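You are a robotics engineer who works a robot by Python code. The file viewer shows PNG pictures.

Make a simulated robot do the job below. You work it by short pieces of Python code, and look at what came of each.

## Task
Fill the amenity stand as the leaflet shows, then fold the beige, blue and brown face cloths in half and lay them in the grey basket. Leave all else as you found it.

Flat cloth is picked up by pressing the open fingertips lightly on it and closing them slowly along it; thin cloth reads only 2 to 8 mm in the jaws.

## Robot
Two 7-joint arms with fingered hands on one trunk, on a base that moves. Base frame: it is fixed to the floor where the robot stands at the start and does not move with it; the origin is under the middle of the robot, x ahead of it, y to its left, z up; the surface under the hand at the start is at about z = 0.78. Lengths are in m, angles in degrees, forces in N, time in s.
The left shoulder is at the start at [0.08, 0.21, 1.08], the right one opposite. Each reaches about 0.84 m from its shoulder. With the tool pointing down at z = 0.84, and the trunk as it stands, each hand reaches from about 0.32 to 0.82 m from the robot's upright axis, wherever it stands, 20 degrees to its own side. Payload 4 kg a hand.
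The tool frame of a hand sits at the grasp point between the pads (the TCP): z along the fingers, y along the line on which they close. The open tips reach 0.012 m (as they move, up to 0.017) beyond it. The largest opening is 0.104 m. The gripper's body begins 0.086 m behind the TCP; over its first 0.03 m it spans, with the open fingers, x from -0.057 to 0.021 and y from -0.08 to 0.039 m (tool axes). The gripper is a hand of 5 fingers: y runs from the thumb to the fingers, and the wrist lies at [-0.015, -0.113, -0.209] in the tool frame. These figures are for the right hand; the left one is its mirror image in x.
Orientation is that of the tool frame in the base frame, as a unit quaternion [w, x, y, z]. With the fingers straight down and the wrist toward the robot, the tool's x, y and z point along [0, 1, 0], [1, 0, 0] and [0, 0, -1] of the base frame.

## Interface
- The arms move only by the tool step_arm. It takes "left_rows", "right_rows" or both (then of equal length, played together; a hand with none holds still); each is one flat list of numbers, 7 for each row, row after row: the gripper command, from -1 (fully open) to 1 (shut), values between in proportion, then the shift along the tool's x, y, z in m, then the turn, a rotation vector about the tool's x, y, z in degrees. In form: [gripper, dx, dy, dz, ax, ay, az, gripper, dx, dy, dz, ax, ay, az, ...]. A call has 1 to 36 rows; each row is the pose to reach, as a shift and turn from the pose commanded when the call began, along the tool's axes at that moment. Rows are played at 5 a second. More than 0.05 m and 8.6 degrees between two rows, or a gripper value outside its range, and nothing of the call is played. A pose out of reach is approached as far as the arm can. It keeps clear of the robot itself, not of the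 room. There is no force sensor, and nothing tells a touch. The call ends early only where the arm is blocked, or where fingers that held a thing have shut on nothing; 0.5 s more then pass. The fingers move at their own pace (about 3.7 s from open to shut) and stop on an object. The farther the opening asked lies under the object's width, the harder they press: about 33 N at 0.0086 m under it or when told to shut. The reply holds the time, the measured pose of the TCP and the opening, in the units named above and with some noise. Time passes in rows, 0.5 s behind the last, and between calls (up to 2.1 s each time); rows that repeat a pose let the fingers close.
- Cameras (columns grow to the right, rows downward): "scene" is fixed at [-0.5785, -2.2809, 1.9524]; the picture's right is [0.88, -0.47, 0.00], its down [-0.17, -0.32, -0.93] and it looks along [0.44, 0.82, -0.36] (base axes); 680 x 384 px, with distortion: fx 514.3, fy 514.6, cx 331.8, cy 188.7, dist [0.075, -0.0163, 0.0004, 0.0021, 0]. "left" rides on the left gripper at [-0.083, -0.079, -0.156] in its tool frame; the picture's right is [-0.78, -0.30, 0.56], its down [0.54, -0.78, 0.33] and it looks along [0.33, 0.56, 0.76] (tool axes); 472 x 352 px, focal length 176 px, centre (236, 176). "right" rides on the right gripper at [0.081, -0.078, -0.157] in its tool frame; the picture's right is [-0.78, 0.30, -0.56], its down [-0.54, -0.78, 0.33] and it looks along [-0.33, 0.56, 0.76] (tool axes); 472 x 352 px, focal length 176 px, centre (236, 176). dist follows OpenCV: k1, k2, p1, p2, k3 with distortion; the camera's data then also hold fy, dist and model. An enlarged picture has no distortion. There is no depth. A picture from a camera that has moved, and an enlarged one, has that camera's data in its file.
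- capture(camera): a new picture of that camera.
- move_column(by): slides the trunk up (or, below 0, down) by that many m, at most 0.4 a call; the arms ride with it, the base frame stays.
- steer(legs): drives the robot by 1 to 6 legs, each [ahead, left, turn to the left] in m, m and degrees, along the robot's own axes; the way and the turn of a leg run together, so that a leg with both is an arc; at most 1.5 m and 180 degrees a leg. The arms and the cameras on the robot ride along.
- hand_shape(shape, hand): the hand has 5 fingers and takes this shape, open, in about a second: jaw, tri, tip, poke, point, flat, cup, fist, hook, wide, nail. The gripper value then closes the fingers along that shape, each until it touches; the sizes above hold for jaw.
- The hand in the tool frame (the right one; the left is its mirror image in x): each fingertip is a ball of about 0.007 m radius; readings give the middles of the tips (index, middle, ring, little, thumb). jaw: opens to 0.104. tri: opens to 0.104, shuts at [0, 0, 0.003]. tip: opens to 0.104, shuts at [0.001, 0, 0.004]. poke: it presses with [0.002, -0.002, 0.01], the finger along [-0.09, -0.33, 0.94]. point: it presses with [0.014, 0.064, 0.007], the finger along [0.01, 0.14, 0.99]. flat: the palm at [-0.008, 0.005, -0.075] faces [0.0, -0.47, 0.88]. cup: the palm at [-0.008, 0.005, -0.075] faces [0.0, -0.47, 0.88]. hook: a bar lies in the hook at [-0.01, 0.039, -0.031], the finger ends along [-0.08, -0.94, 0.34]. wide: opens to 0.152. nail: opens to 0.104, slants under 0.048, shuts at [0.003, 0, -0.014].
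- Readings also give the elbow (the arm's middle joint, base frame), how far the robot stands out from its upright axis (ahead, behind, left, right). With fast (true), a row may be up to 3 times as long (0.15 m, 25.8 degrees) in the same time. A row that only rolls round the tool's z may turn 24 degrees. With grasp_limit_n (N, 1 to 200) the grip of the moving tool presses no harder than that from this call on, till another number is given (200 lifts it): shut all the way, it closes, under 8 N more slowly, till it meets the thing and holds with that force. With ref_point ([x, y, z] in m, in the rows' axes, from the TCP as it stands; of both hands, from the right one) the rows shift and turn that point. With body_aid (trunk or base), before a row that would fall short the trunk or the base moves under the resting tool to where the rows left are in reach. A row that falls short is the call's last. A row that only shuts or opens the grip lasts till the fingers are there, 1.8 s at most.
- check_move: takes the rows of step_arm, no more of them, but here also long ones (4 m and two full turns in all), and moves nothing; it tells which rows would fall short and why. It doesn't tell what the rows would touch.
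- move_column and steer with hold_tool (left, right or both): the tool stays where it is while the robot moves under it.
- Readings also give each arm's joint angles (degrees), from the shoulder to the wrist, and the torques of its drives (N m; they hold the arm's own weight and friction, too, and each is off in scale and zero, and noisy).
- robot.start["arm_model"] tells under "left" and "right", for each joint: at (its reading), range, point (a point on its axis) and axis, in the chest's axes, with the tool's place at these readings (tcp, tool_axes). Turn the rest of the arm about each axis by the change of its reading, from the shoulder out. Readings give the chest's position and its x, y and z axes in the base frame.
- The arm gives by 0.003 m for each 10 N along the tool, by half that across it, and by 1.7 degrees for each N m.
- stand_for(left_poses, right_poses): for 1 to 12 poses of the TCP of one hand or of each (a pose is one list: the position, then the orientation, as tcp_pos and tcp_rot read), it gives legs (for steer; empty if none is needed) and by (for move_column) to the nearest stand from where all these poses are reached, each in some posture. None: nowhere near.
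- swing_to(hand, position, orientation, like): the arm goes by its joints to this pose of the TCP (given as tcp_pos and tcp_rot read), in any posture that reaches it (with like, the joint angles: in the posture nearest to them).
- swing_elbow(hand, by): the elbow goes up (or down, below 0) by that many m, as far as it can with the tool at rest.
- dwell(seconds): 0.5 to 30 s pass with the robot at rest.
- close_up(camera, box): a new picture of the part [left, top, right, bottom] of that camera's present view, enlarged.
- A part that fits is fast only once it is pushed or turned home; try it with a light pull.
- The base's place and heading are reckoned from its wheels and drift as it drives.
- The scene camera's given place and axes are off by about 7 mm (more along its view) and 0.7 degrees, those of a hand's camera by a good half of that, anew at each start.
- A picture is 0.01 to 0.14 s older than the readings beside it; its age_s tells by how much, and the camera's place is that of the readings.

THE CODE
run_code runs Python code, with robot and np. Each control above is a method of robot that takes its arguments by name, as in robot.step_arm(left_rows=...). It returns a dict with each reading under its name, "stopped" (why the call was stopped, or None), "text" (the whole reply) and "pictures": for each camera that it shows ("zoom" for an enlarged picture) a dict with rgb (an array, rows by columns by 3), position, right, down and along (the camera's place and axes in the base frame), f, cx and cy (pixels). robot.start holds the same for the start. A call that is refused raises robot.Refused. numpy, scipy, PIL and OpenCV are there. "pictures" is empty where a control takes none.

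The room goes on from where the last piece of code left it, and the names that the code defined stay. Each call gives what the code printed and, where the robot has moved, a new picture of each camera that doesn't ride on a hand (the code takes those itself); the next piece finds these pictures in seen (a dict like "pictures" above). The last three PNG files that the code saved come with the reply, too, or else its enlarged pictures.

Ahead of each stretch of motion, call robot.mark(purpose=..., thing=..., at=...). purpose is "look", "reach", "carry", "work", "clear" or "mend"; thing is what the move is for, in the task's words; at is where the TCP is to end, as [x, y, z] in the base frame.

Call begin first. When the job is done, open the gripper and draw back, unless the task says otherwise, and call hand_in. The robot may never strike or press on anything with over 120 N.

Request:
begin()

```text
The code runs in /workdir/runs/start0.
time_s: 0.0
left_tcp_pos: [0.5126, 0.3158, 0.9457]
left_tcp_rot: [0.001, 0.706, 0.708, -0.002]
left_grip_width: 0.1037
left_shape: jaw
left_fingertips: [[-0.0063, 0.0576, 0.0029], [0.0107, 0.0584, 0.0044], [0.0276, 0.0598, -0.0004], [0.0432, 0.0567, -0.0185], [-0.0006, -0.0587, 0.0019]]
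left_joint angles: [58.0, 67.2, -49.5, 101.9, 53.6, -97.6, 20.6]
left_joint torques: [-1.48, 9.79, 4.93, 2.27, -0.21, 0.85, 0.22]
left_elbow: [0.211, 0.448, 0.952]
right_tcp_pos: [0.555, -0.1158, 0.9667]
right_tcp_rot: [-0.001, 0.708, 0.706, -0.001]
right_grip_width: 0.1037
right_shape: jaw
right_fingertips: [[0.0059, 0.0579, 0.0031], [-0.011, 0.0594, 0.0038], [-0.0278, 0.0586, -0.0002], [-0.043, 0.0567, -0.019], [0.0001, -0.0594, 0.0018]]
right_joint angles: [-46.2, 71.7, 47.5, 94.0, -49.9, -98.5, -24.0]
right_joint torques: [0.16, 12.71, -4.24, 1.37, 0.25, 1.17, -0.06]
right_elbow: [0.264, 0.003, 0.973]
trunk travel left (down, up): [-0.455, 0.385]
robot x, y, heading: [-0.0018, 0.0006, -0.2]
stands out: [0.63, 0.27, 0.52, 0.3]
chest position: [0.0029, 0.0014, 1.0799]
chest axes: [[1.0, 0.0, -0.0027], [0.0, 1.0, -0.0013], [0.0027, 0.0013, 1.0]]
at 0 s; pictures: scene
```

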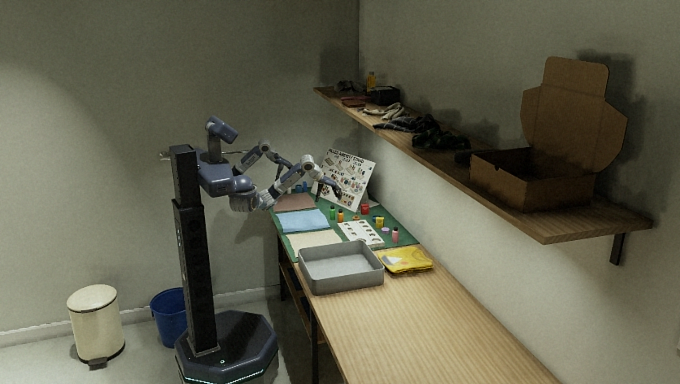

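```python
from PIL import Image
import numpy as np, cv2
def save(p,name,s=1):
    im=Image.fromarray(np.asarray(p['rgb']).astype(np.uint8))
    if s!=1: im=im.resize((int(im.width*s),int(im.height*s)),Image.LANCZOS)
    im.save(name)
print(robot.start.keys())
z=robot.close_up(camera='scene',box=[260,135,450,305])
print(z['text'])
Z0=z['pictures']['zoom']
save(Z0,'z0.png')
l=robot.capture(camera='left'); r=robot.capture(camera='right')
L0=l['pictures']['left'];R0=r['pictures']['right']
save(L0,'l.png',2);save(R0,'r.png',2)
for p in (Z0,L0,R0): print({k:(v if k!='rgb' else v.shape) for k,v in p.items()})
print(robot.start['arm_model'])
```

```text
dict_keys(['stopped', 'text', 'time_s', 'left_tcp_pos', 'left_tcp_rot', 'left_grip_width', 'left_shape', 'left_fingertips', 'left_joint angles', 'left_joint torques', 'left_elbow', 'right_tcp_pos', 'right_tcp_rot', 'right_grip_width', 'right_shape', 'right_fingertips', 'right_joint angles', 'right_joint torques', 'right_elbow', 'trunk travel left (down, up)', 'robot x, y, heading', 'stands out', 'chest position', 'chest axes', 'pictures', 'arm_model'])
2.27 times; it has an f, cx and cy of its own
{'position': array([-0.5785, -2.2809,  1.9524]), 'right': array([ 0.8816, -0.4721,  0.    ]), 'down': array([-0.172 , -0.3211, -0.9313]), 'along': array([ 0.4397,  0.821 , -0.3642]), 'f': 1168.8, 'cx': 287.9, 'cy': 121.8, 'age_s': 0.12, 'rgb': (385, 680, 3)}
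{'position': array([0.4341, 0.234 , 1.1012]), 'right': array([-0.295 , -0.7779, -0.5549]), 'down': array([-0.7781,  0.5326, -0.333 ]), 'along': array([ 0.5546,  0.3334, -0.7624]), 'f': 175.6, 'cx': 236.0, 'cy': 176.0, 'age_s': 0.14, 'rgb': (352, 472, 3)}
{'position': array([ 0.4774, -0.0346,  1.1237]), 'right': array([ 0.2944, -0.7766,  0.557 ]), 'down': array([-0.7781, -0.5332, -0.3321]), 'along': array([ 0.5549, -0.3356, -0.7612]), 'f': 175.6, 'cx': 236.0, 'cy': 176.0, 'age_s': 0.121, 'rgb': (352, 472, 3)}
{'left': {'at': [58.01, 67.25, -49.54, 101.92, 53.61, -97.65, 20.64], 'range': [[-107.0, 107.0], [-66.0, 124.0], [-147.0, 147.0], [2.0, 147.0], [-164.0, 164.0], [-115.0, 115.0], [-172.0, 172.0]], 'point': [[0.0769, 0.2085, 0.0706], [0.0771, 0.2086, 0.0006], [0.1212, 0.279, -0.034], [0.2084, 0.4472, -0.1267], [0.2589, 0.3992, -0.0577], [0.3933, 0.3281, 0.0783], [0.4356, 0.3282, 0.0226]], 'axis': [[-0.0027, -0.0013, 1.0], [0.8481, -0.5298, 0.0016], [-0.4896, -0.7827, 0.3844], [0.3964, -0.5924, -0.7013], [-0.6588, 0.3485, -0.6667], [-0.2795, -0.9362, -0.2131], [-0.6046, -0.0008, 0.7966]], 'slides': [False, False, False, False, False, False, False], 'tcp': [0.5075, 0.3133, -0.1305], 'tool_axes': [[-0.0013, 1.0, 0.0001], [1.0, 0.0013, 0.0035], [0.0035, 0.0001, -1.0]]}, 'right': {'at': [-46.19, 71.75, 47.49, 94.05, -49.94, -98.52, -24.04], 'range': [[-107.0, 107.0], [-66.0, 124.0], [-147.0, 147.0], [2.0, 147.0], [-164.0, 164.0], [-115.0, 115.0], [-172.0, 172.0]], 'point': [[0.0769, -0.2115, 0.07], [0.0771, -0.2114, 0.0], [0.1363, -0.1497, -0.0279], [0.2611, 0.0014, -0.106], [0.3073, -0.0507, -0.037], [0.4355, -0.1335, 0.0983], [0.4779, -0.1335, 0.0426]], 'axis': [[0.0027, 0.0013, -1.0], [0.7216, -0.6923, 0.001], [0.6583, 0.6857, -0.3106], [0.3296, -0.6335, -0.7], [0.6286,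 -0.406, 0.6634], [-0.327, -0.9119, -0.2482], [0.6048, -0.0001, -0.7964]], 'slides': [False, False, False, False, False, False, False], 'tcp': [0.5498, -0.1184, -0.1105], 'tool_axes': [[0.0029, 1.0, 0.002], [1.0, -0.0029, 0.0037], [0.0037, 0.002, -1.0]]}}
at 0 s; pictures: z0.png, l.png, r.png
```

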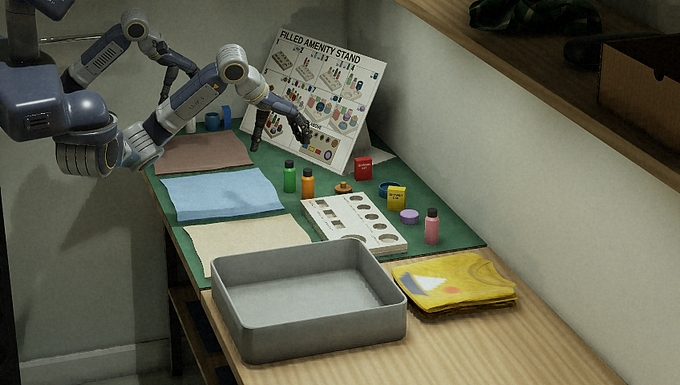

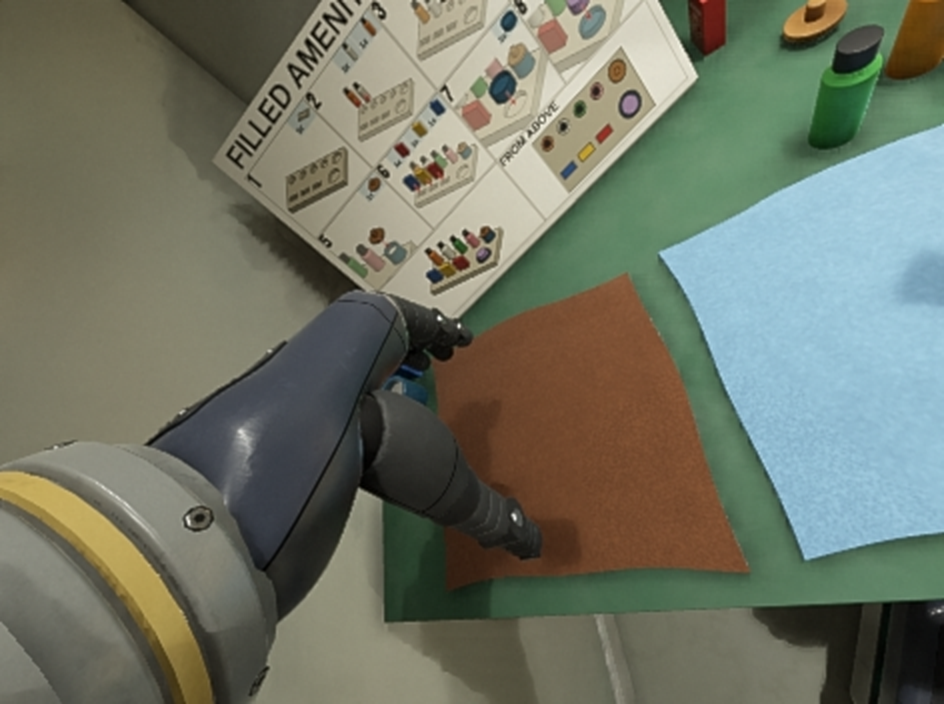

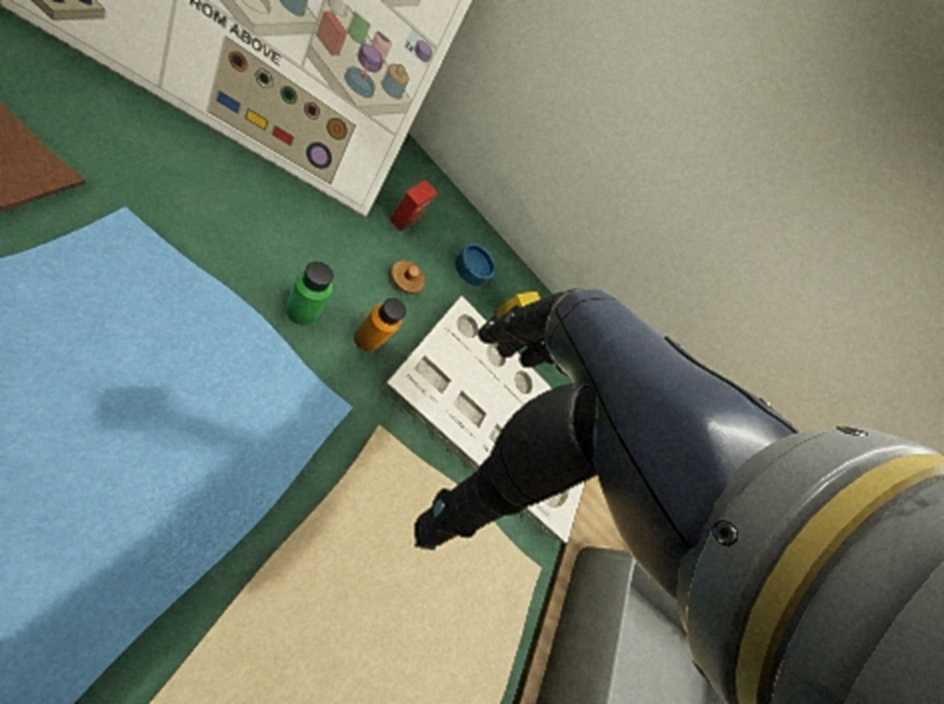

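```python
def cu(cam,box,name,s=1):
    z=robot.close_up(camera=cam,box=box)
    p=z['pictures']['zoom']; save(p,name,s); print(name,z['text'],p['rgb'].shape); return p
a=cu('scene',[315,142,385,216],'a.png',2)
b=cu('left',[100,0,260,160],'b.png',2)
c=cu('left',[210,0,360,130],'c.png',2)
```

```text
a.png 5.21 times; it has an f, cx and cy of its own (385, 680, 3)
b.png 2.20 times; it has an f, cx and cy of its own (352, 472, 3)
c.png 2.71 times; it has an f, cx and cy of its own (352, 472, 3)
at 0 s; pictures: a.png, b.png, c.png
```

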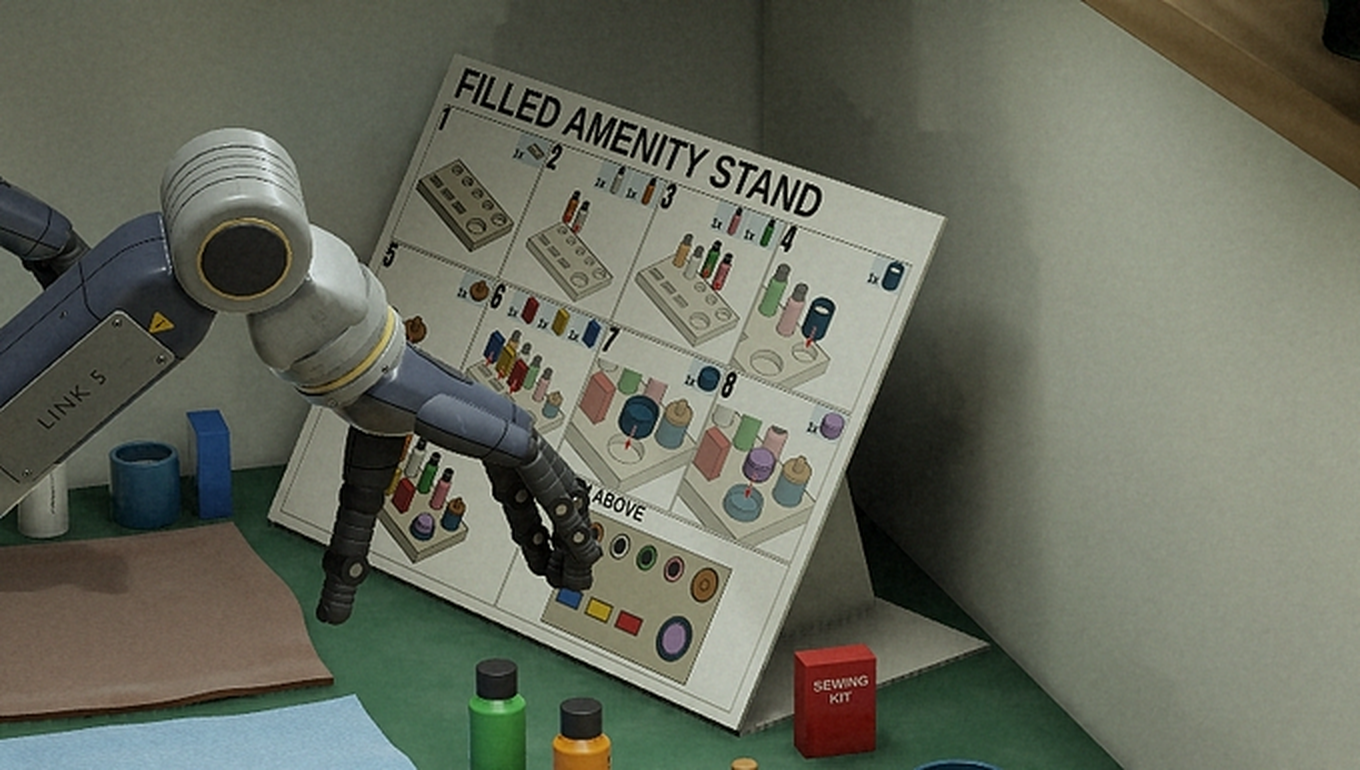

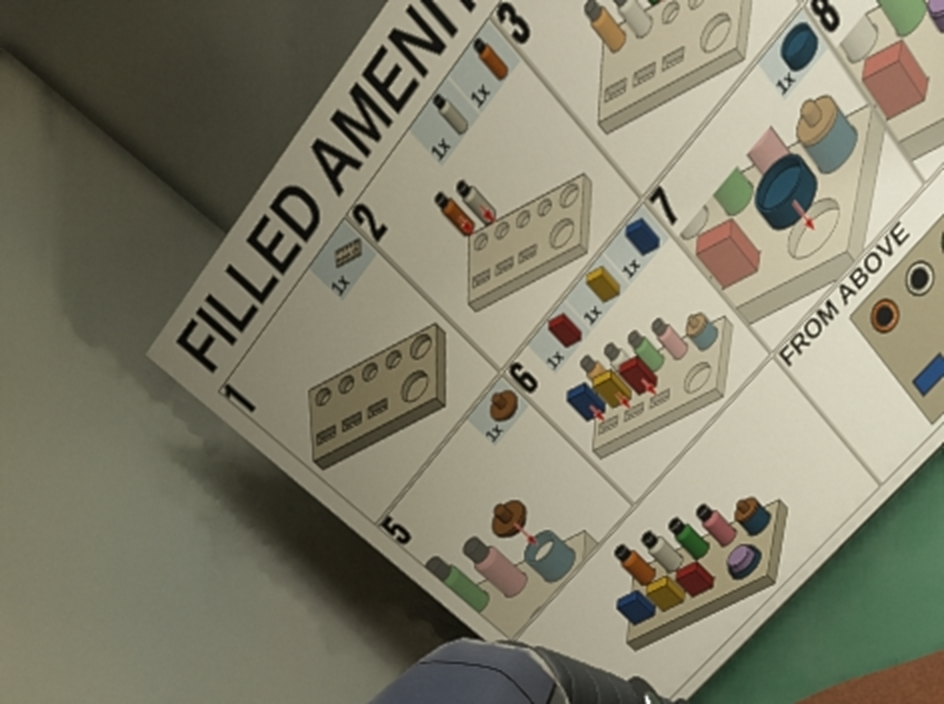

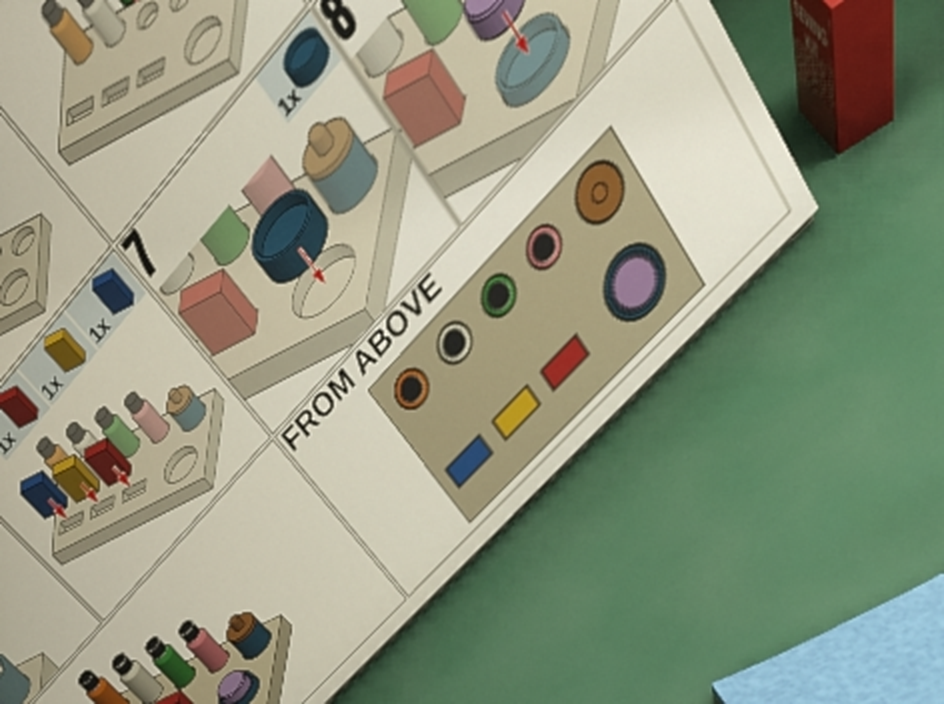

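```python
a=cu('scene',[325,195,405,255],'a.png',2)
b=cu('scene',[265,165,335,215],'b.png',2)
c=cu('right',[130,70,300,220],'c.png',2.5)
Sa,Sb,Rc=a,b,c
```

```text
a.png 6.42 times; it has an f, cx and cy of its own (385, 680, 3)
b.png 7.70 times; it has an f, cx and cy of its own (385, 680, 3)
c.png 2.35 times; it has an f, cx and cy of its own (352, 472, 3)
at 0 s; pictures: a.png, b.png, c.png
```

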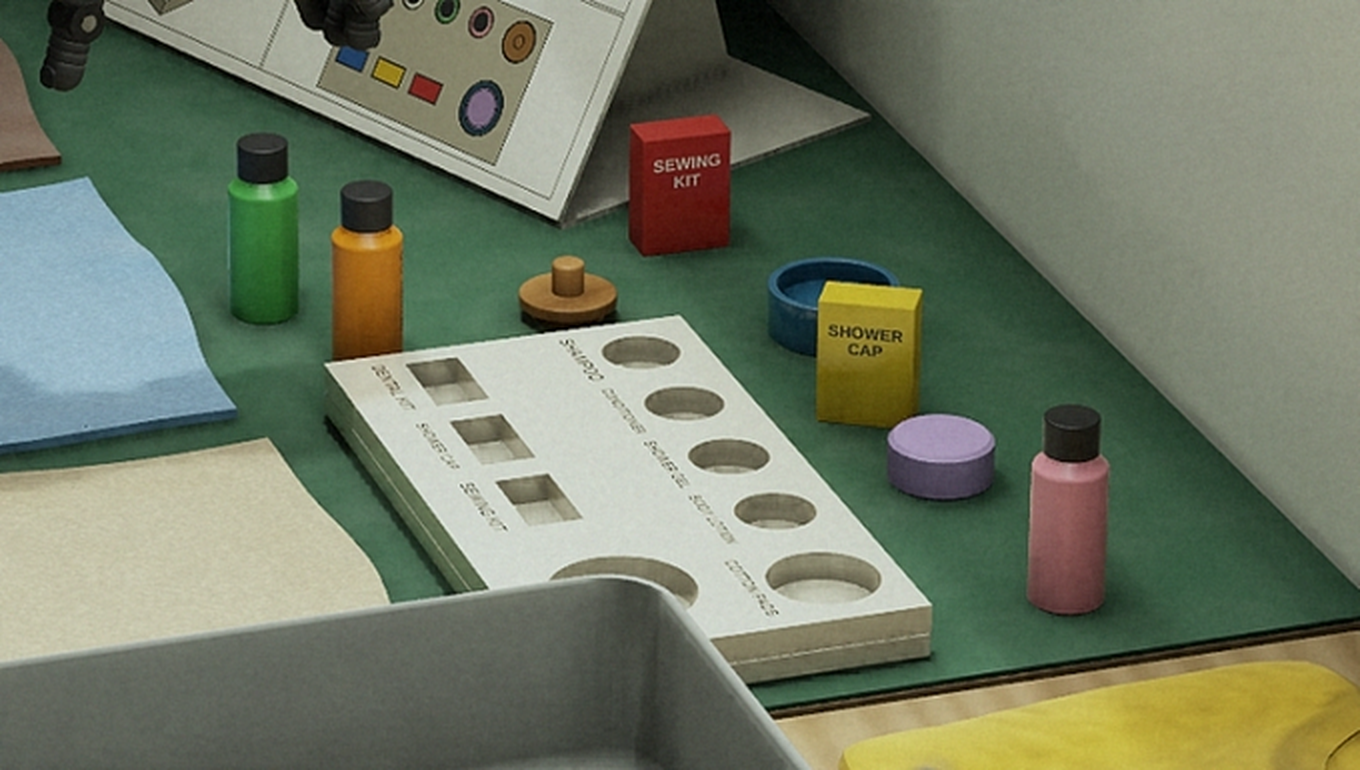

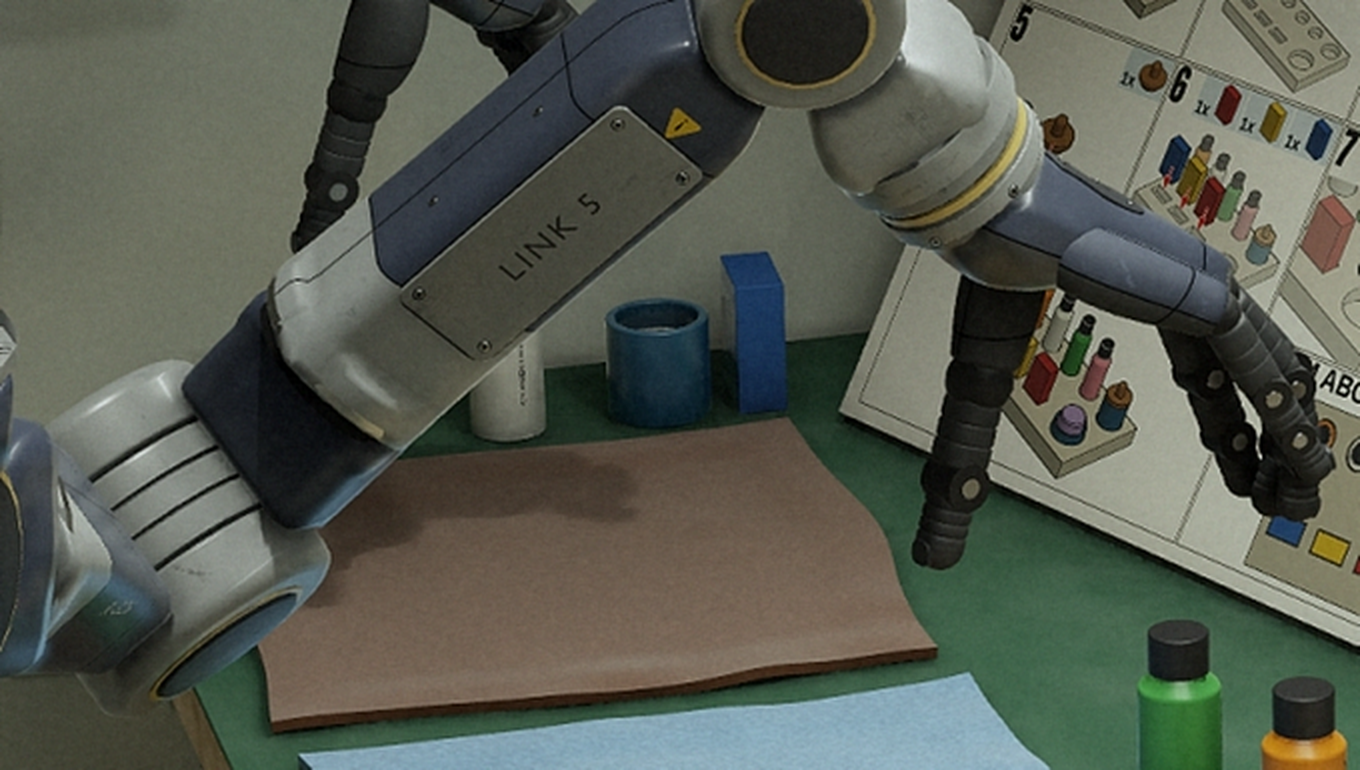

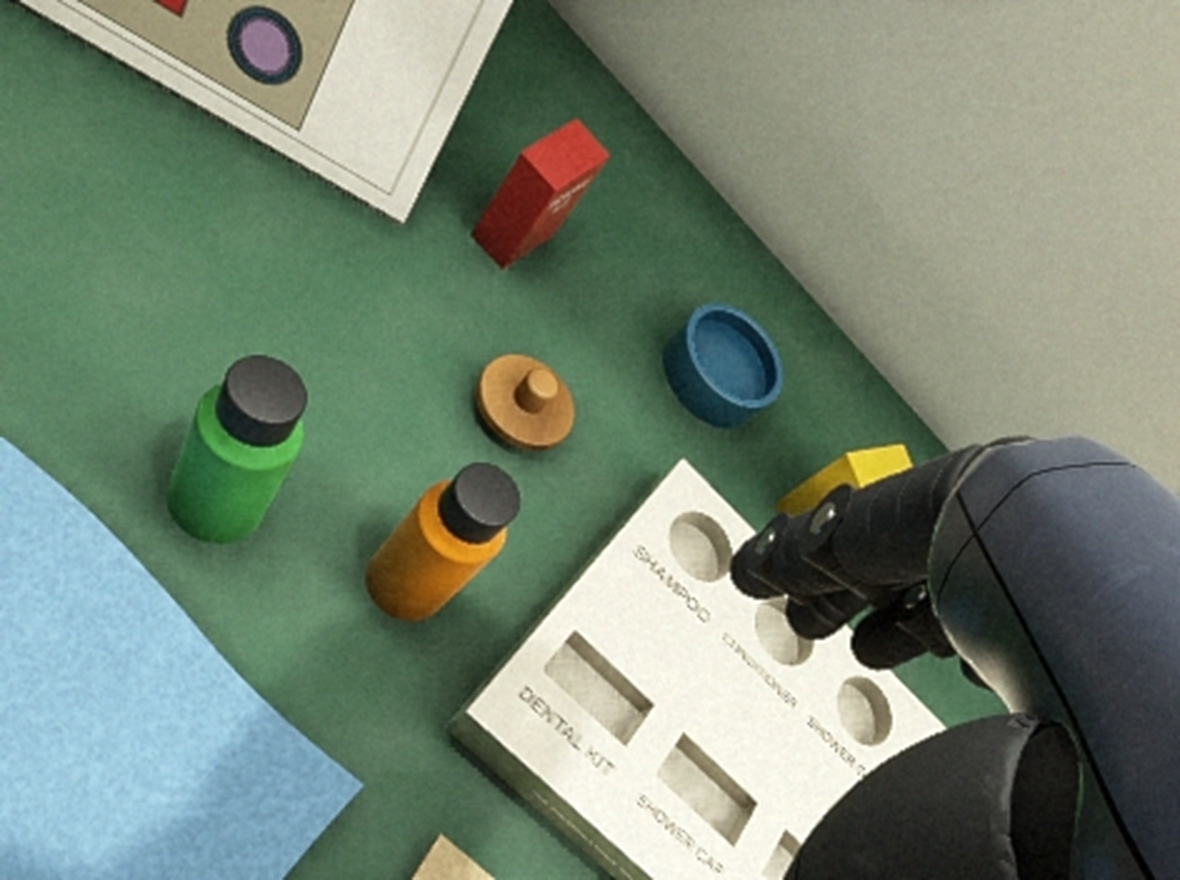

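```python
from scipy.spatial.transform import Rotation as Rot
from PIL import ImageDraw
def axes(p):
    M=np.array([p['right'],p['down'],p['along']],float)
    U,_,Vt=np.linalg.svd(M); return U@Vt
def ray(p,u,v):
    M=axes(p); d=M.T@np.array([(u-p['cx'])/p['f'],(v-p['cy'])/p['f'],1.0]); return np.array(p['position'],float),d/np.linalg.norm(d)
def onz(p,u,v,z):
    o,d=ray(p,u,v); return o+d*(z-o[2])/d[2]
def proj(p,X):
    X=np.asarray(X,float); c=(X-np.array(p['position']))@axes(p).T
    return np.stack([p['cx']+p['f']*c[...,0]/c[...,2],p['cy']+p['f']*c[...,1]/c[...,2]],-1)
def tri(obs):
    A=np.zeros((3,3));b=np.zeros(3)
    rs=[ray(*o) for o in obs]
    for o,d in rs:
        P=np.eye(3)-np.outer(d,d);A+=P;b+=P@o
    X=np.linalg.solve(A,b)
    return X,[float(np.linalg.norm(np.cross(X-o,d))) for o,d in rs]
def ortho(p,z,xr,yr,res=0.001,grid=0.05,name=None):
    xs=np.arange(xr[1],xr[0],-res); ys=np.arange(yr[1],yr[0],-res)
    Xg,Yg=np.meshgrid(xs,ys,indexing='ij')
    P=np.stack([Xg,Yg,np.full_like(Xg,z)],-1)
    uv=proj(p,P); front=((P-np.array(p['position']))@axes(p)[2])>0
    uv[~front]=-10
    im=cv2.remap(np.asarray(p['rgb']).astype(np.uint8),(uv[...,0]-0.5).astype(np.float32),(uv[...,1]-0.5).astype(np.float32),cv2.INTER_CUBIC)
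    I=Image.fromarray(im); d=ImageDraw.Draw(I,'RGBA')
    if grid:
        for x in np.arange(np.ceil(xr[0]/grid)*grid,xr[1],grid):
            r=(xr[1]-x)/res; d.line([(0,r),(I.width,r)],fill=(255,255,0,70)); d.text((2,r),'%.2f'%x,fill=(255,0,0,255))
        for y in np.arange(np.ceil(yr[0]/grid)*grid,yr[1],grid):
            c=(yr[1]-y)/res; d.line([(c,0),(c,I.height)],fill=(255,255,0,70)); d.text((c+2,2),'%.2f'%y,fill=(255,0,0,255))
    if name: I.save(name)
    return I
ortho(L0,0.78,(0.25,1.0),(-0.2,0.7),name='ol.png')
ortho(R0,0.78,(0.25,1.0),(-0.6,0.5),name='or.png')
ortho(Z0,0.78,(0.25,1.05),(-0.8,0.7),res=0.0012,name='os.png')
```

```text
at 0 s; pictures: ol.png, or.png, os.png
```

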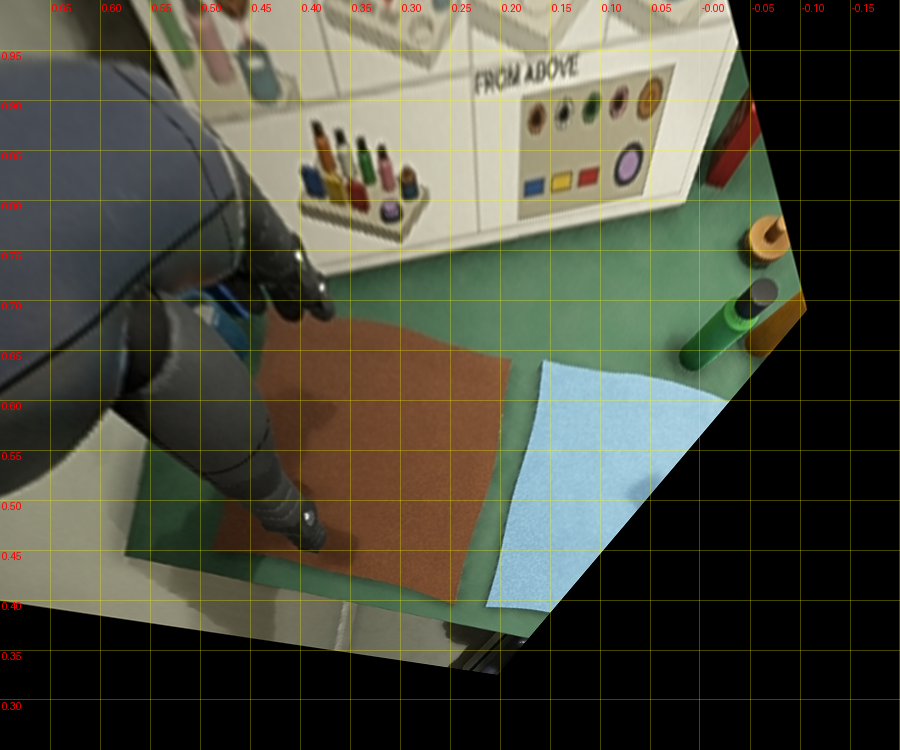

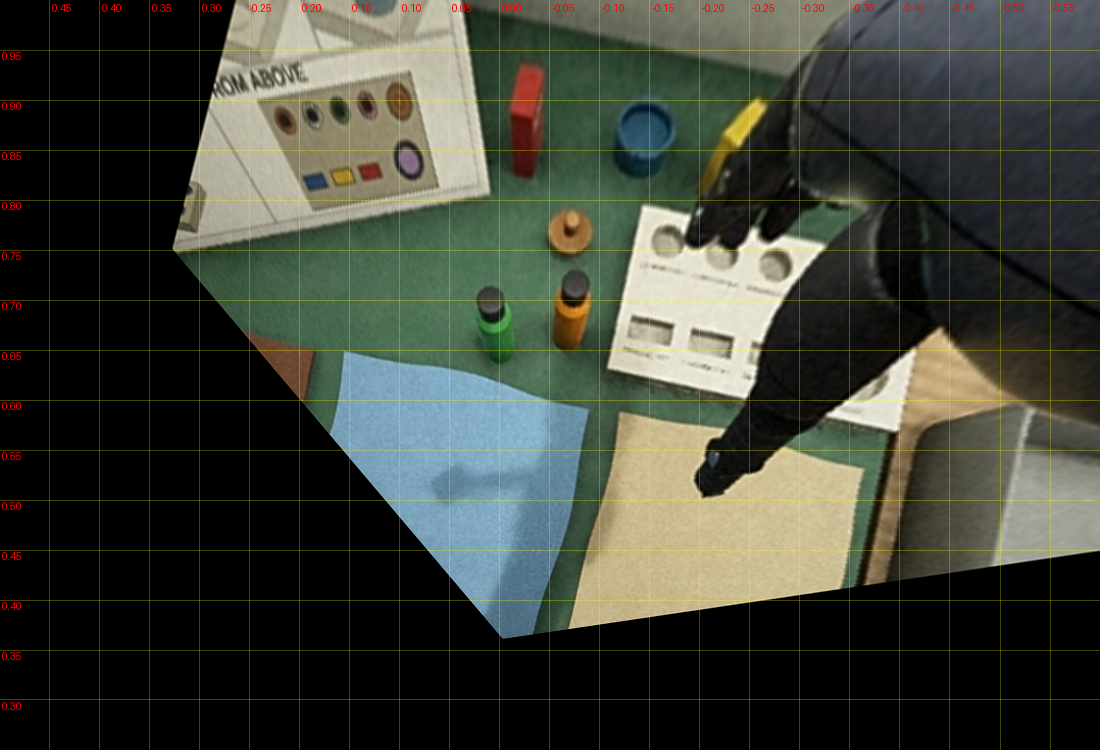

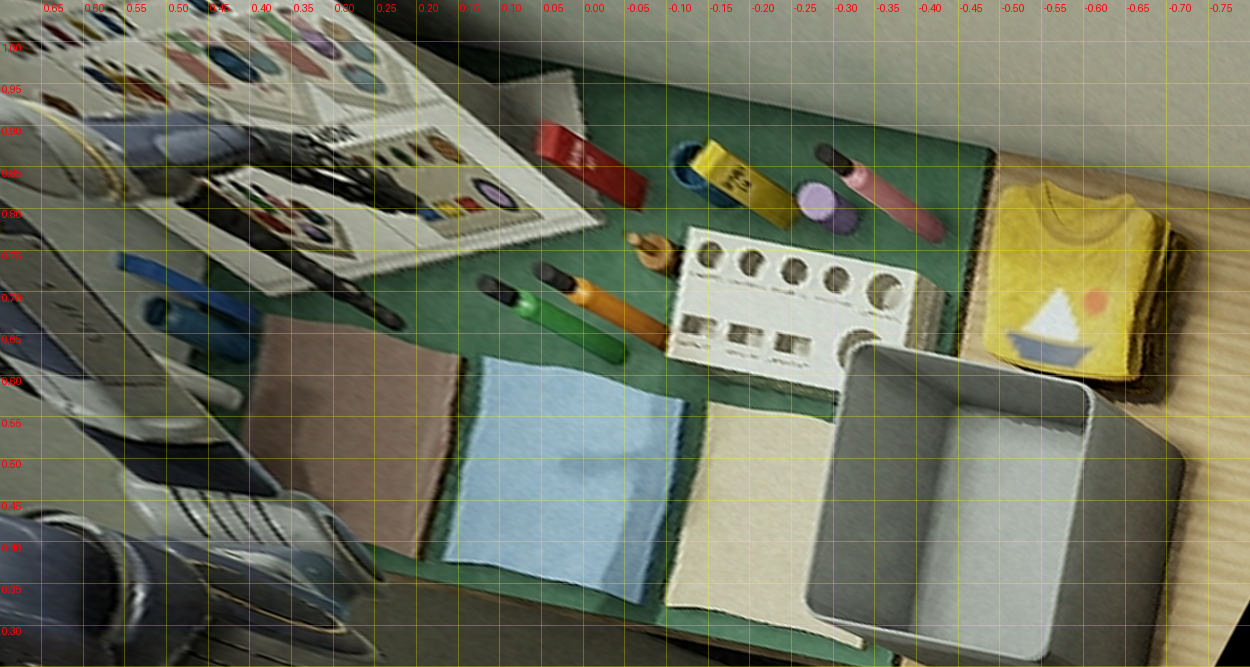

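```python
import time, pickle
def mosaic(cam,box=None,k=3):
    # tile close-ups into one pinhole picture, k times the base resolution
    W,H=(680,384) if cam=='scene' else (472,352)
    if box is None: box=[0,0,W,H]
    tw,th=W/k,H/k
    nx=int(np.ceil((box[2]-box[0])/(tw-3)-1e-6)); ny=int(np.ceil((box[3]-box[1])/(th-3)-1e-6))
    tiles=[]
    for j in range(ny):
        for i in range(nx):
            l=box[0]+((box[2]-box[0]-tw)*i/(nx-1) if nx>1 else (box[2]-box[0]-tw)/2); t=box[1]+((box[3]-box[1]-th)*j/(ny-1) if ny>1 else (box[3]-box[1]-th)/2)
            l=min(max(l,0),W-tw);t=min(max(t,0),H-th)
            tiles.append(robot.close_up(camera=cam,box=[float(l),float(t),float(l+tw),float(t+th)])['pictures']['zoom'])
    f=np.mean([t['f'] for t in tiles])
    x0=min(-t['cx']*f/t['f'] for t in tiles); x1=max((t['rgb'].shape[1]-t['cx'])*f/t['f'] for t in tiles)
    y0=min(-t['cy']*f/t['f'] for t in tiles); y1=max((t['rgb'].shape[0]-t['cy'])*f/t['f'] for t in tiles)
    w,h=int(x1-x0),int(y1-y0)
    acc=np.zeros((h,w,3));wt=np.zeros((h,w))
    for t in tiles:
        s=f/t['f']
        A=np.array([[s,0,(0.5-t['cx'])*s-x0-0.5],[0,s,(0.5-t['cy'])*s-y0-0.5]])
        hh,ww=t['rgb'].shape[:2]
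        m=np.minimum(np.minimum(np.arange(ww),np.arange(ww)[::-1])[None,:],np.minimum(np.arange(hh),np.arange(hh)[::-1])[:,None]).astype(np.float32)+0.05
        mm=cv2.warpAffine(m,A,(w,h))
        acc+=cv2.warpAffine(np.asarray(t['rgb']).astype(np.float32),A,(w,h),flags=cv2.INTER_CUBIC,borderMode=cv2.BORDER_REPLICATE)*mm[...,None]; wt+=mm
    out={k_:np.mean([np.array(t[k_],float) for t in tiles],0) for k_ in ('position','right','down','along')}
    out.update(f=float(f),cx=float(-x0),cy=float(-y0),rgb=np.clip(acc/np.maximum(wt,1e-6)[...,None],0,255).astype(np.uint8),cam=cam)
    return out
t0=time.time()
ML0=mosaic('left',k=3); MR0=mosaic('right',k=3)
print(time.time()-t0,ML0['rgb'].shape,ML0['f'],ML0['cx'],ML0['cy'])
save(ML0,'ml.png');save(MR0,'mr.png')
U0=cu('scene',[150,200,400,384],'u.png',2)
```

```text
10.305813312530518 (1055, 1415, 3) 526.8 707.9312333965845 527.8995825426945
u.png 2.12 times; it has an f, cx and cy of its own (385, 680, 3)
at 0 s; pictures: ml.png, mr.png, u.png
```

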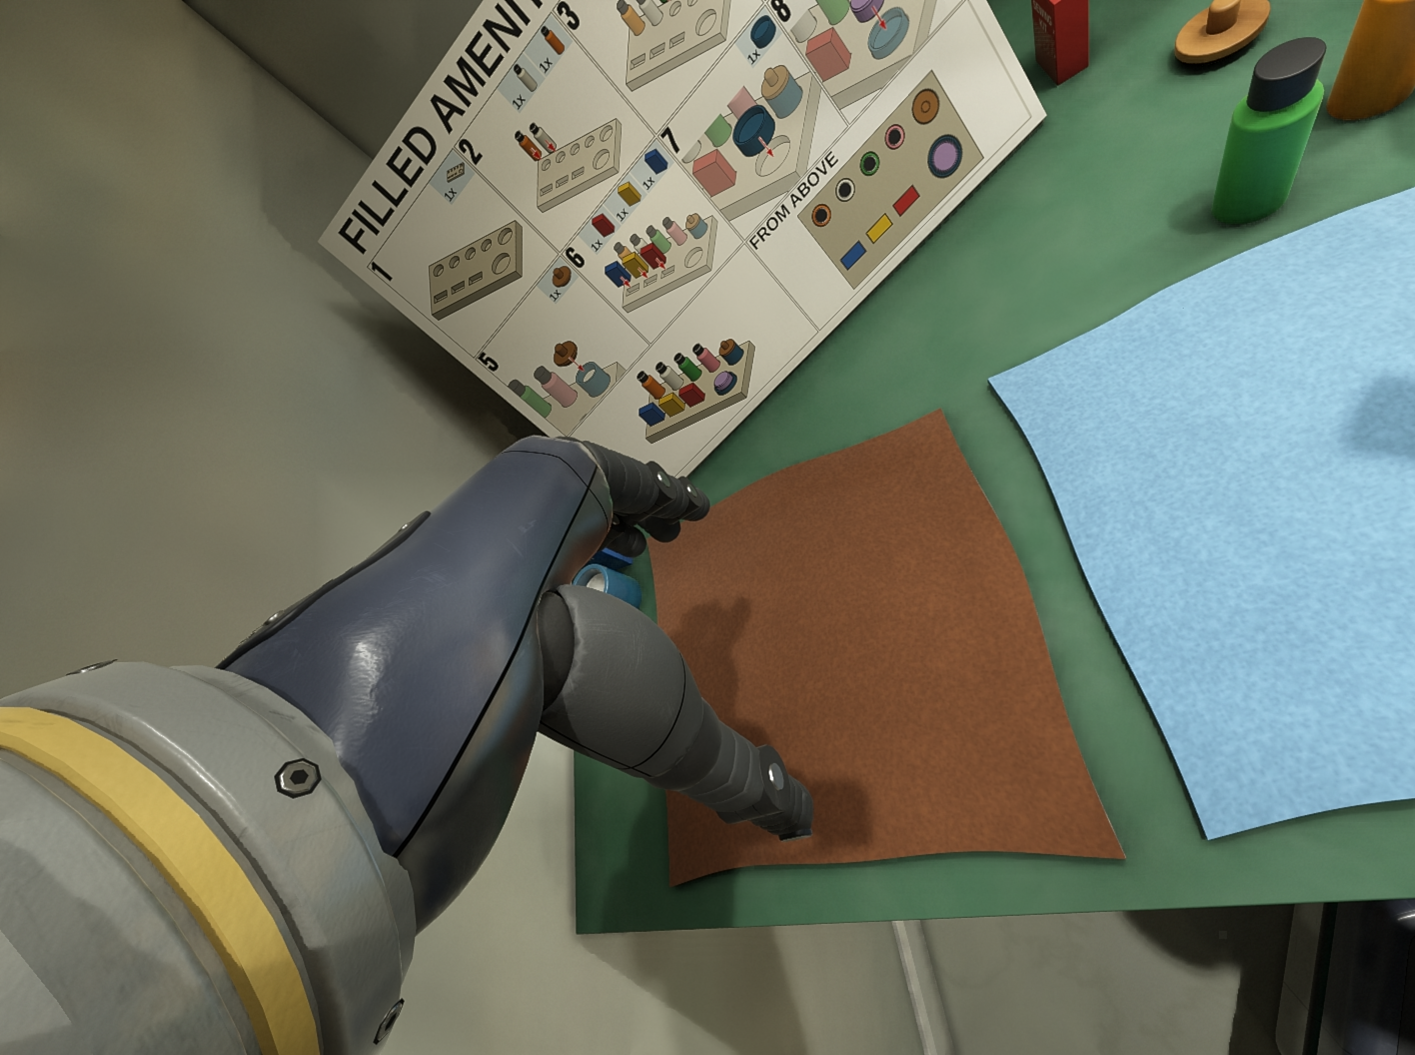

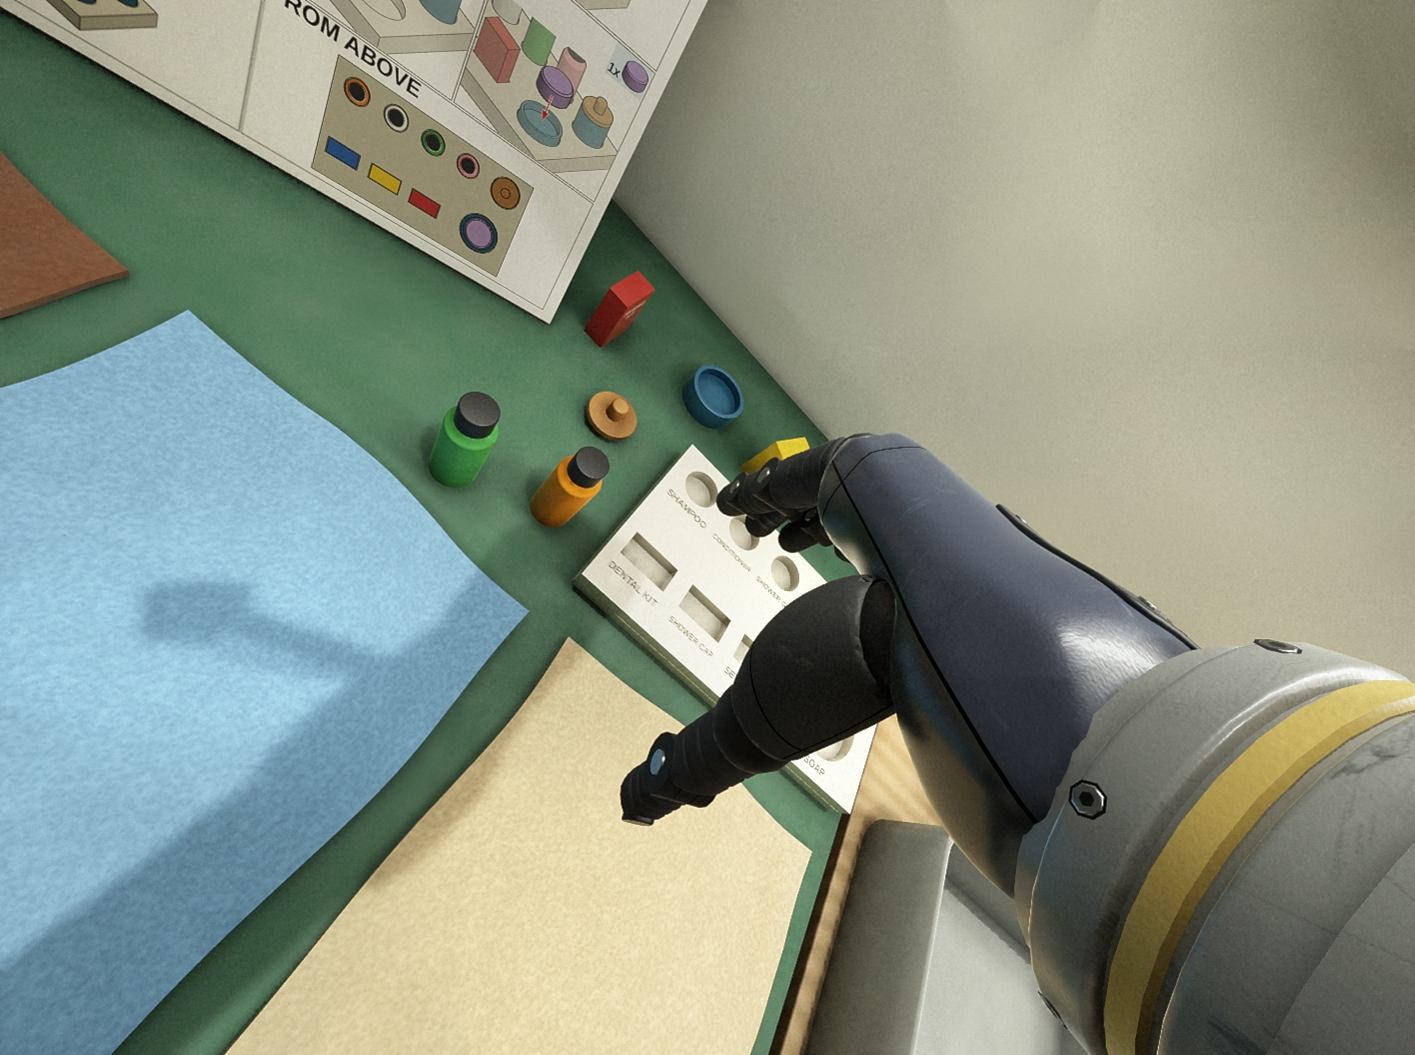

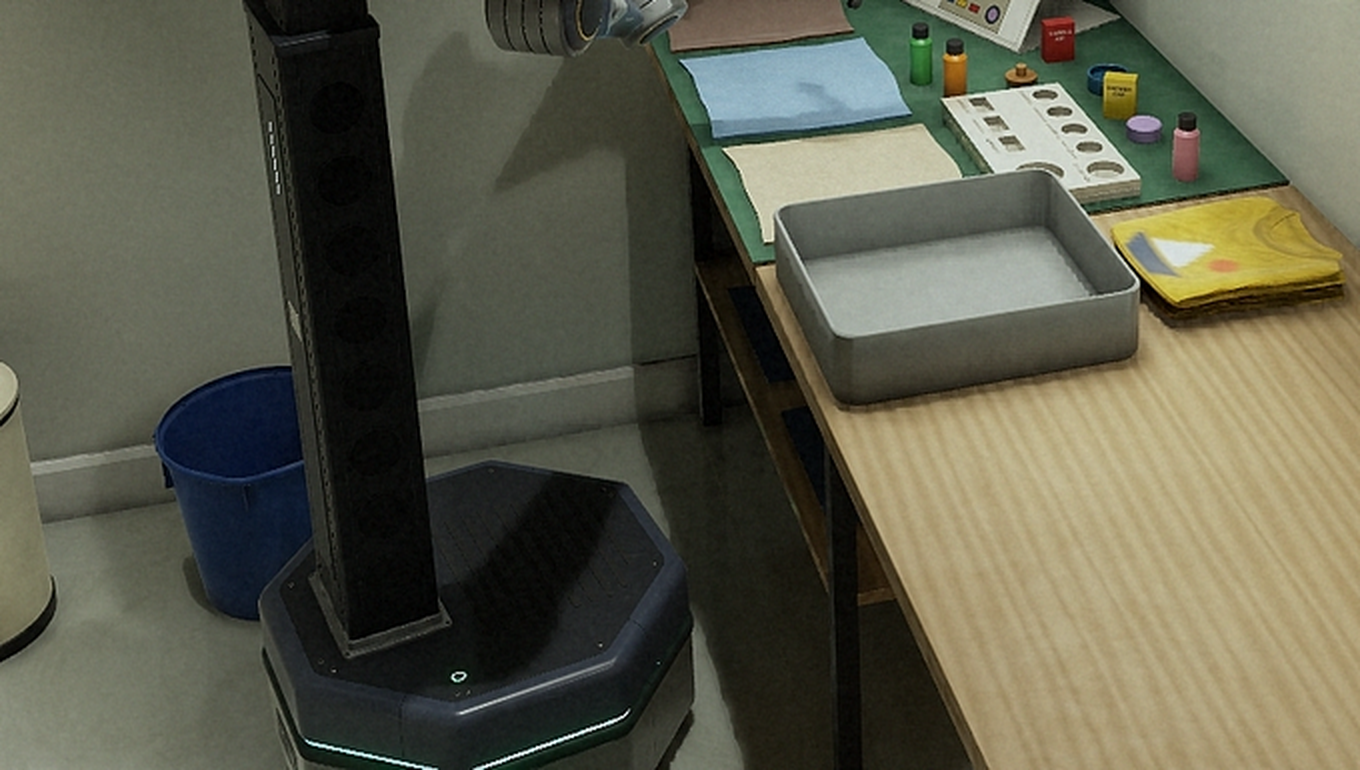

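```python
MS0=mosaic('scene',box=[250,135,450,305],k=6)
print(MS0['rgb'].shape,MS0['f'],MS0['cx'],MS0['cy'])
save(MS0,'ms.png')
pairs={'leaf_c':((1046,117),(550,323)),'blue_fl':((989,380),(188,310)),'brown_fr':((941,409),(128,272)),'gcap':((1290,59),(478,411)),
'o':((822,215),(357,91)),'w':((845,190),(396,118)),'g':((870,163),(433,142)),'p':((894,137),(468,166)),'lid':((926,105),(505,193)),'soap':((944,155),(478,233)),
'b':((853,255),(343,153)),'y':((879,228),(385,179)),'r':((906,201),(424,203)),'redbox_c':((1058,84),(600,346))}
for k,(a,b) in pairs.items():
    X,e=tri([(ML0,*a),(MR0,*b)]); print(k,X.round(4),np.round(e,4),proj(MS0,X).round())
```

```text
(1021, 1199, 3) 3094.9500000000003 491.3906571539507 322.953916715201
leaf_c [0.8109 0.0106 0.7726] [0.0033 0.0033] [643. 454.]
blue_fl [0.6462 0.1563 0.7765] [0.0042 0.0042] [417. 429.]
brown_fr [0.6491 0.1883 0.7735] [0.0037 0.0037] [405. 420.]
gcap [6.510e-01 7.000e-04 8.502e-01] [0.0021 0.0021] [499. 414.]
o [0.8129 0.1746 0.8331] [0.0033 0.0033] [560. 338.]
w [0.8178 0.1521 0.8325] [0.0029 0.0029] [576. 345.]
g [0.8213 0.1288 0.8336] [0.003 0.003] [591. 351.]
p [0.8269 0.1063 0.8325] [0.0026 0.0026] [607. 359.]
lid [0.8295 0.0793 0.833 ] [0.0024 0.0024] [624. 367.]
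soap [0.8119 0.0827 0.8031] [0.0022 0.0022] [606. 398.]
b [0.7947 0.1704 0.7998] [0.0032 0.0032] [546. 374.]
y [0.7996 0.1448 0.7999] [0.003 0.003] [563. 382.]
r [0.8041 0.1195 0.8   ] [0.0031 0.0031] [580. 390.]
redbox_c [ 0.8582 -0.0307  0.7449] [0.0005 0.0005] [708. 487.]
at 0 s; pictures: ms.png
```

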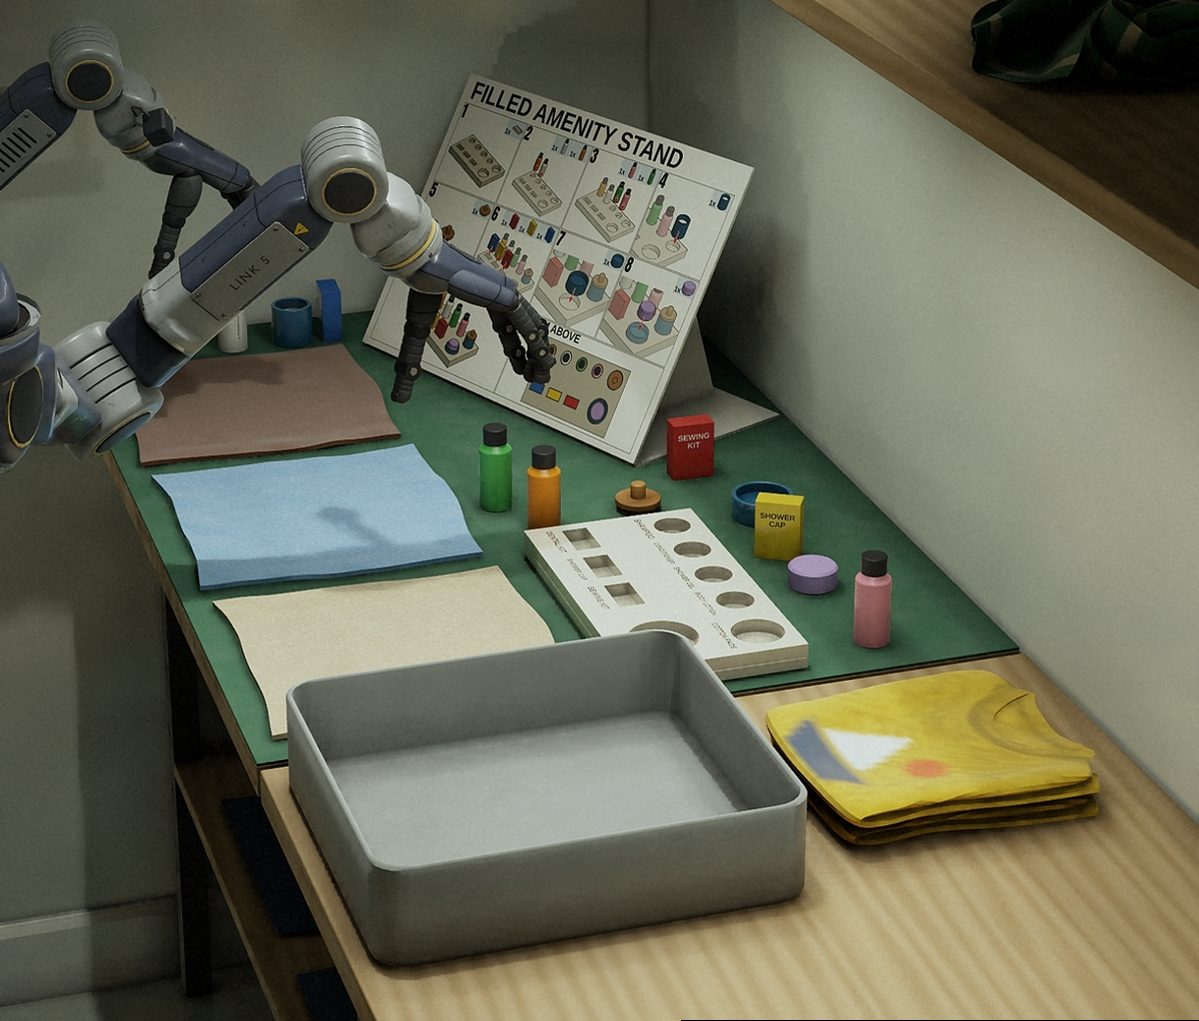

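```python
def sheet(items,name,half=20,zoom=5,cols=6):
    # items: (label,pic,u,v)
    n=len(items);rows=(n+cols-1)//cols;S=2*half*zoom
    I=Image.new('RGB',(cols*(S+4),rows*(S+4)),(255,255,255));d=ImageDraw.Draw(I,'RGBA')
    for i,(lab,p,u,v) in enumerate(items):
        A=np.array([[zoom,0,(0.5-u+half)*zoom-0.5],[0,zoom,(0.5-v+half)*zoom-0.5]],float)
        c=cv2.warpAffine(np.asarray(p['rgb']).astype(np.uint8),A,(S,S),flags=cv2.INTER_CUBIC)
        m=np.percentile(c,99)
        if m<200: c=np.clip(c.astype(float)*min(2.5,220/max(m,1)),0,255).astype(np.uint8)
        x0,y0=(i%cols)*(S+4),(i//cols)*(S+4)
        I.paste(Image.fromarray(c),(x0,y0))
        cx,cy=x0+S/2,y0+S/2
        for a,b in (((-14,0),(-4,0)),((4,0),(14,0)),((0,-14),(0,-4)),((0,4),(0,14))):
            d.line([(cx+a[0],cy+a[1]),(cx+b[0],cy+b[1])],fill=(255,0,255,255))
        d.text((x0+2,y0+2),lab,fill=(0,255,255,255))
    I.save(name)
PICS={'L0':ML0,'R0':MR0,'S0':MS0}
OBS={
'leaf_c':{'L0':(1046,117),'R0':(550,323),'S0':(636,462)},
'blue_fl':{'L0':(989,380),'R0':(188,310),'S0':(415,444)},
'brown_fr':{'L0':(941,409),'R0':(128,272),'S0':(400,433)},
'gcap':{'L0':(1290,59),'R0':(478,411),'S0':(495,427)},
'lid':{'L0':(926,105),'R0':(505,193),'S0':(615,380)},
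'soap':{'L0':(944,155),'R0':(478,233),'S0':(597,411)},
'b':{'L0':(853,255),'R0':(343,153),'S0':(536,387)},
'r':{'L0':(906,201),'R0':(424,203),'S0':(571,402)},
'blue_fr':{'R0':(528,611),'S0':(482,552)},
'beige_fl':{'R0':(569,637),'S0':(499,566)},
'st_fl':{'R0':(693,445),'S0':(691,509)},
'st_nl':{'R0':(582,574),'S0':(524,530)},
'ocap':{'R0':(592,462),'S0':(544,450)},
'blue_nl':{'L0':(1208,839),'S0':(152,476)},
'brown_nr':{'L0':(1125,858),'S0':(140,461)},
'leaf_tl':{'L0':(318,242),'S0':(471,74)},
}
it=[(k+' '+c,PICS[c],*uv) for k,o in OBS.items() for c,uv in o.items()]
sheet(it[:24],'a.png',half=22);sheet(it[24:],'b.png',half=22)
```

```text
at 0 s; pictures: a.png, b.png
```

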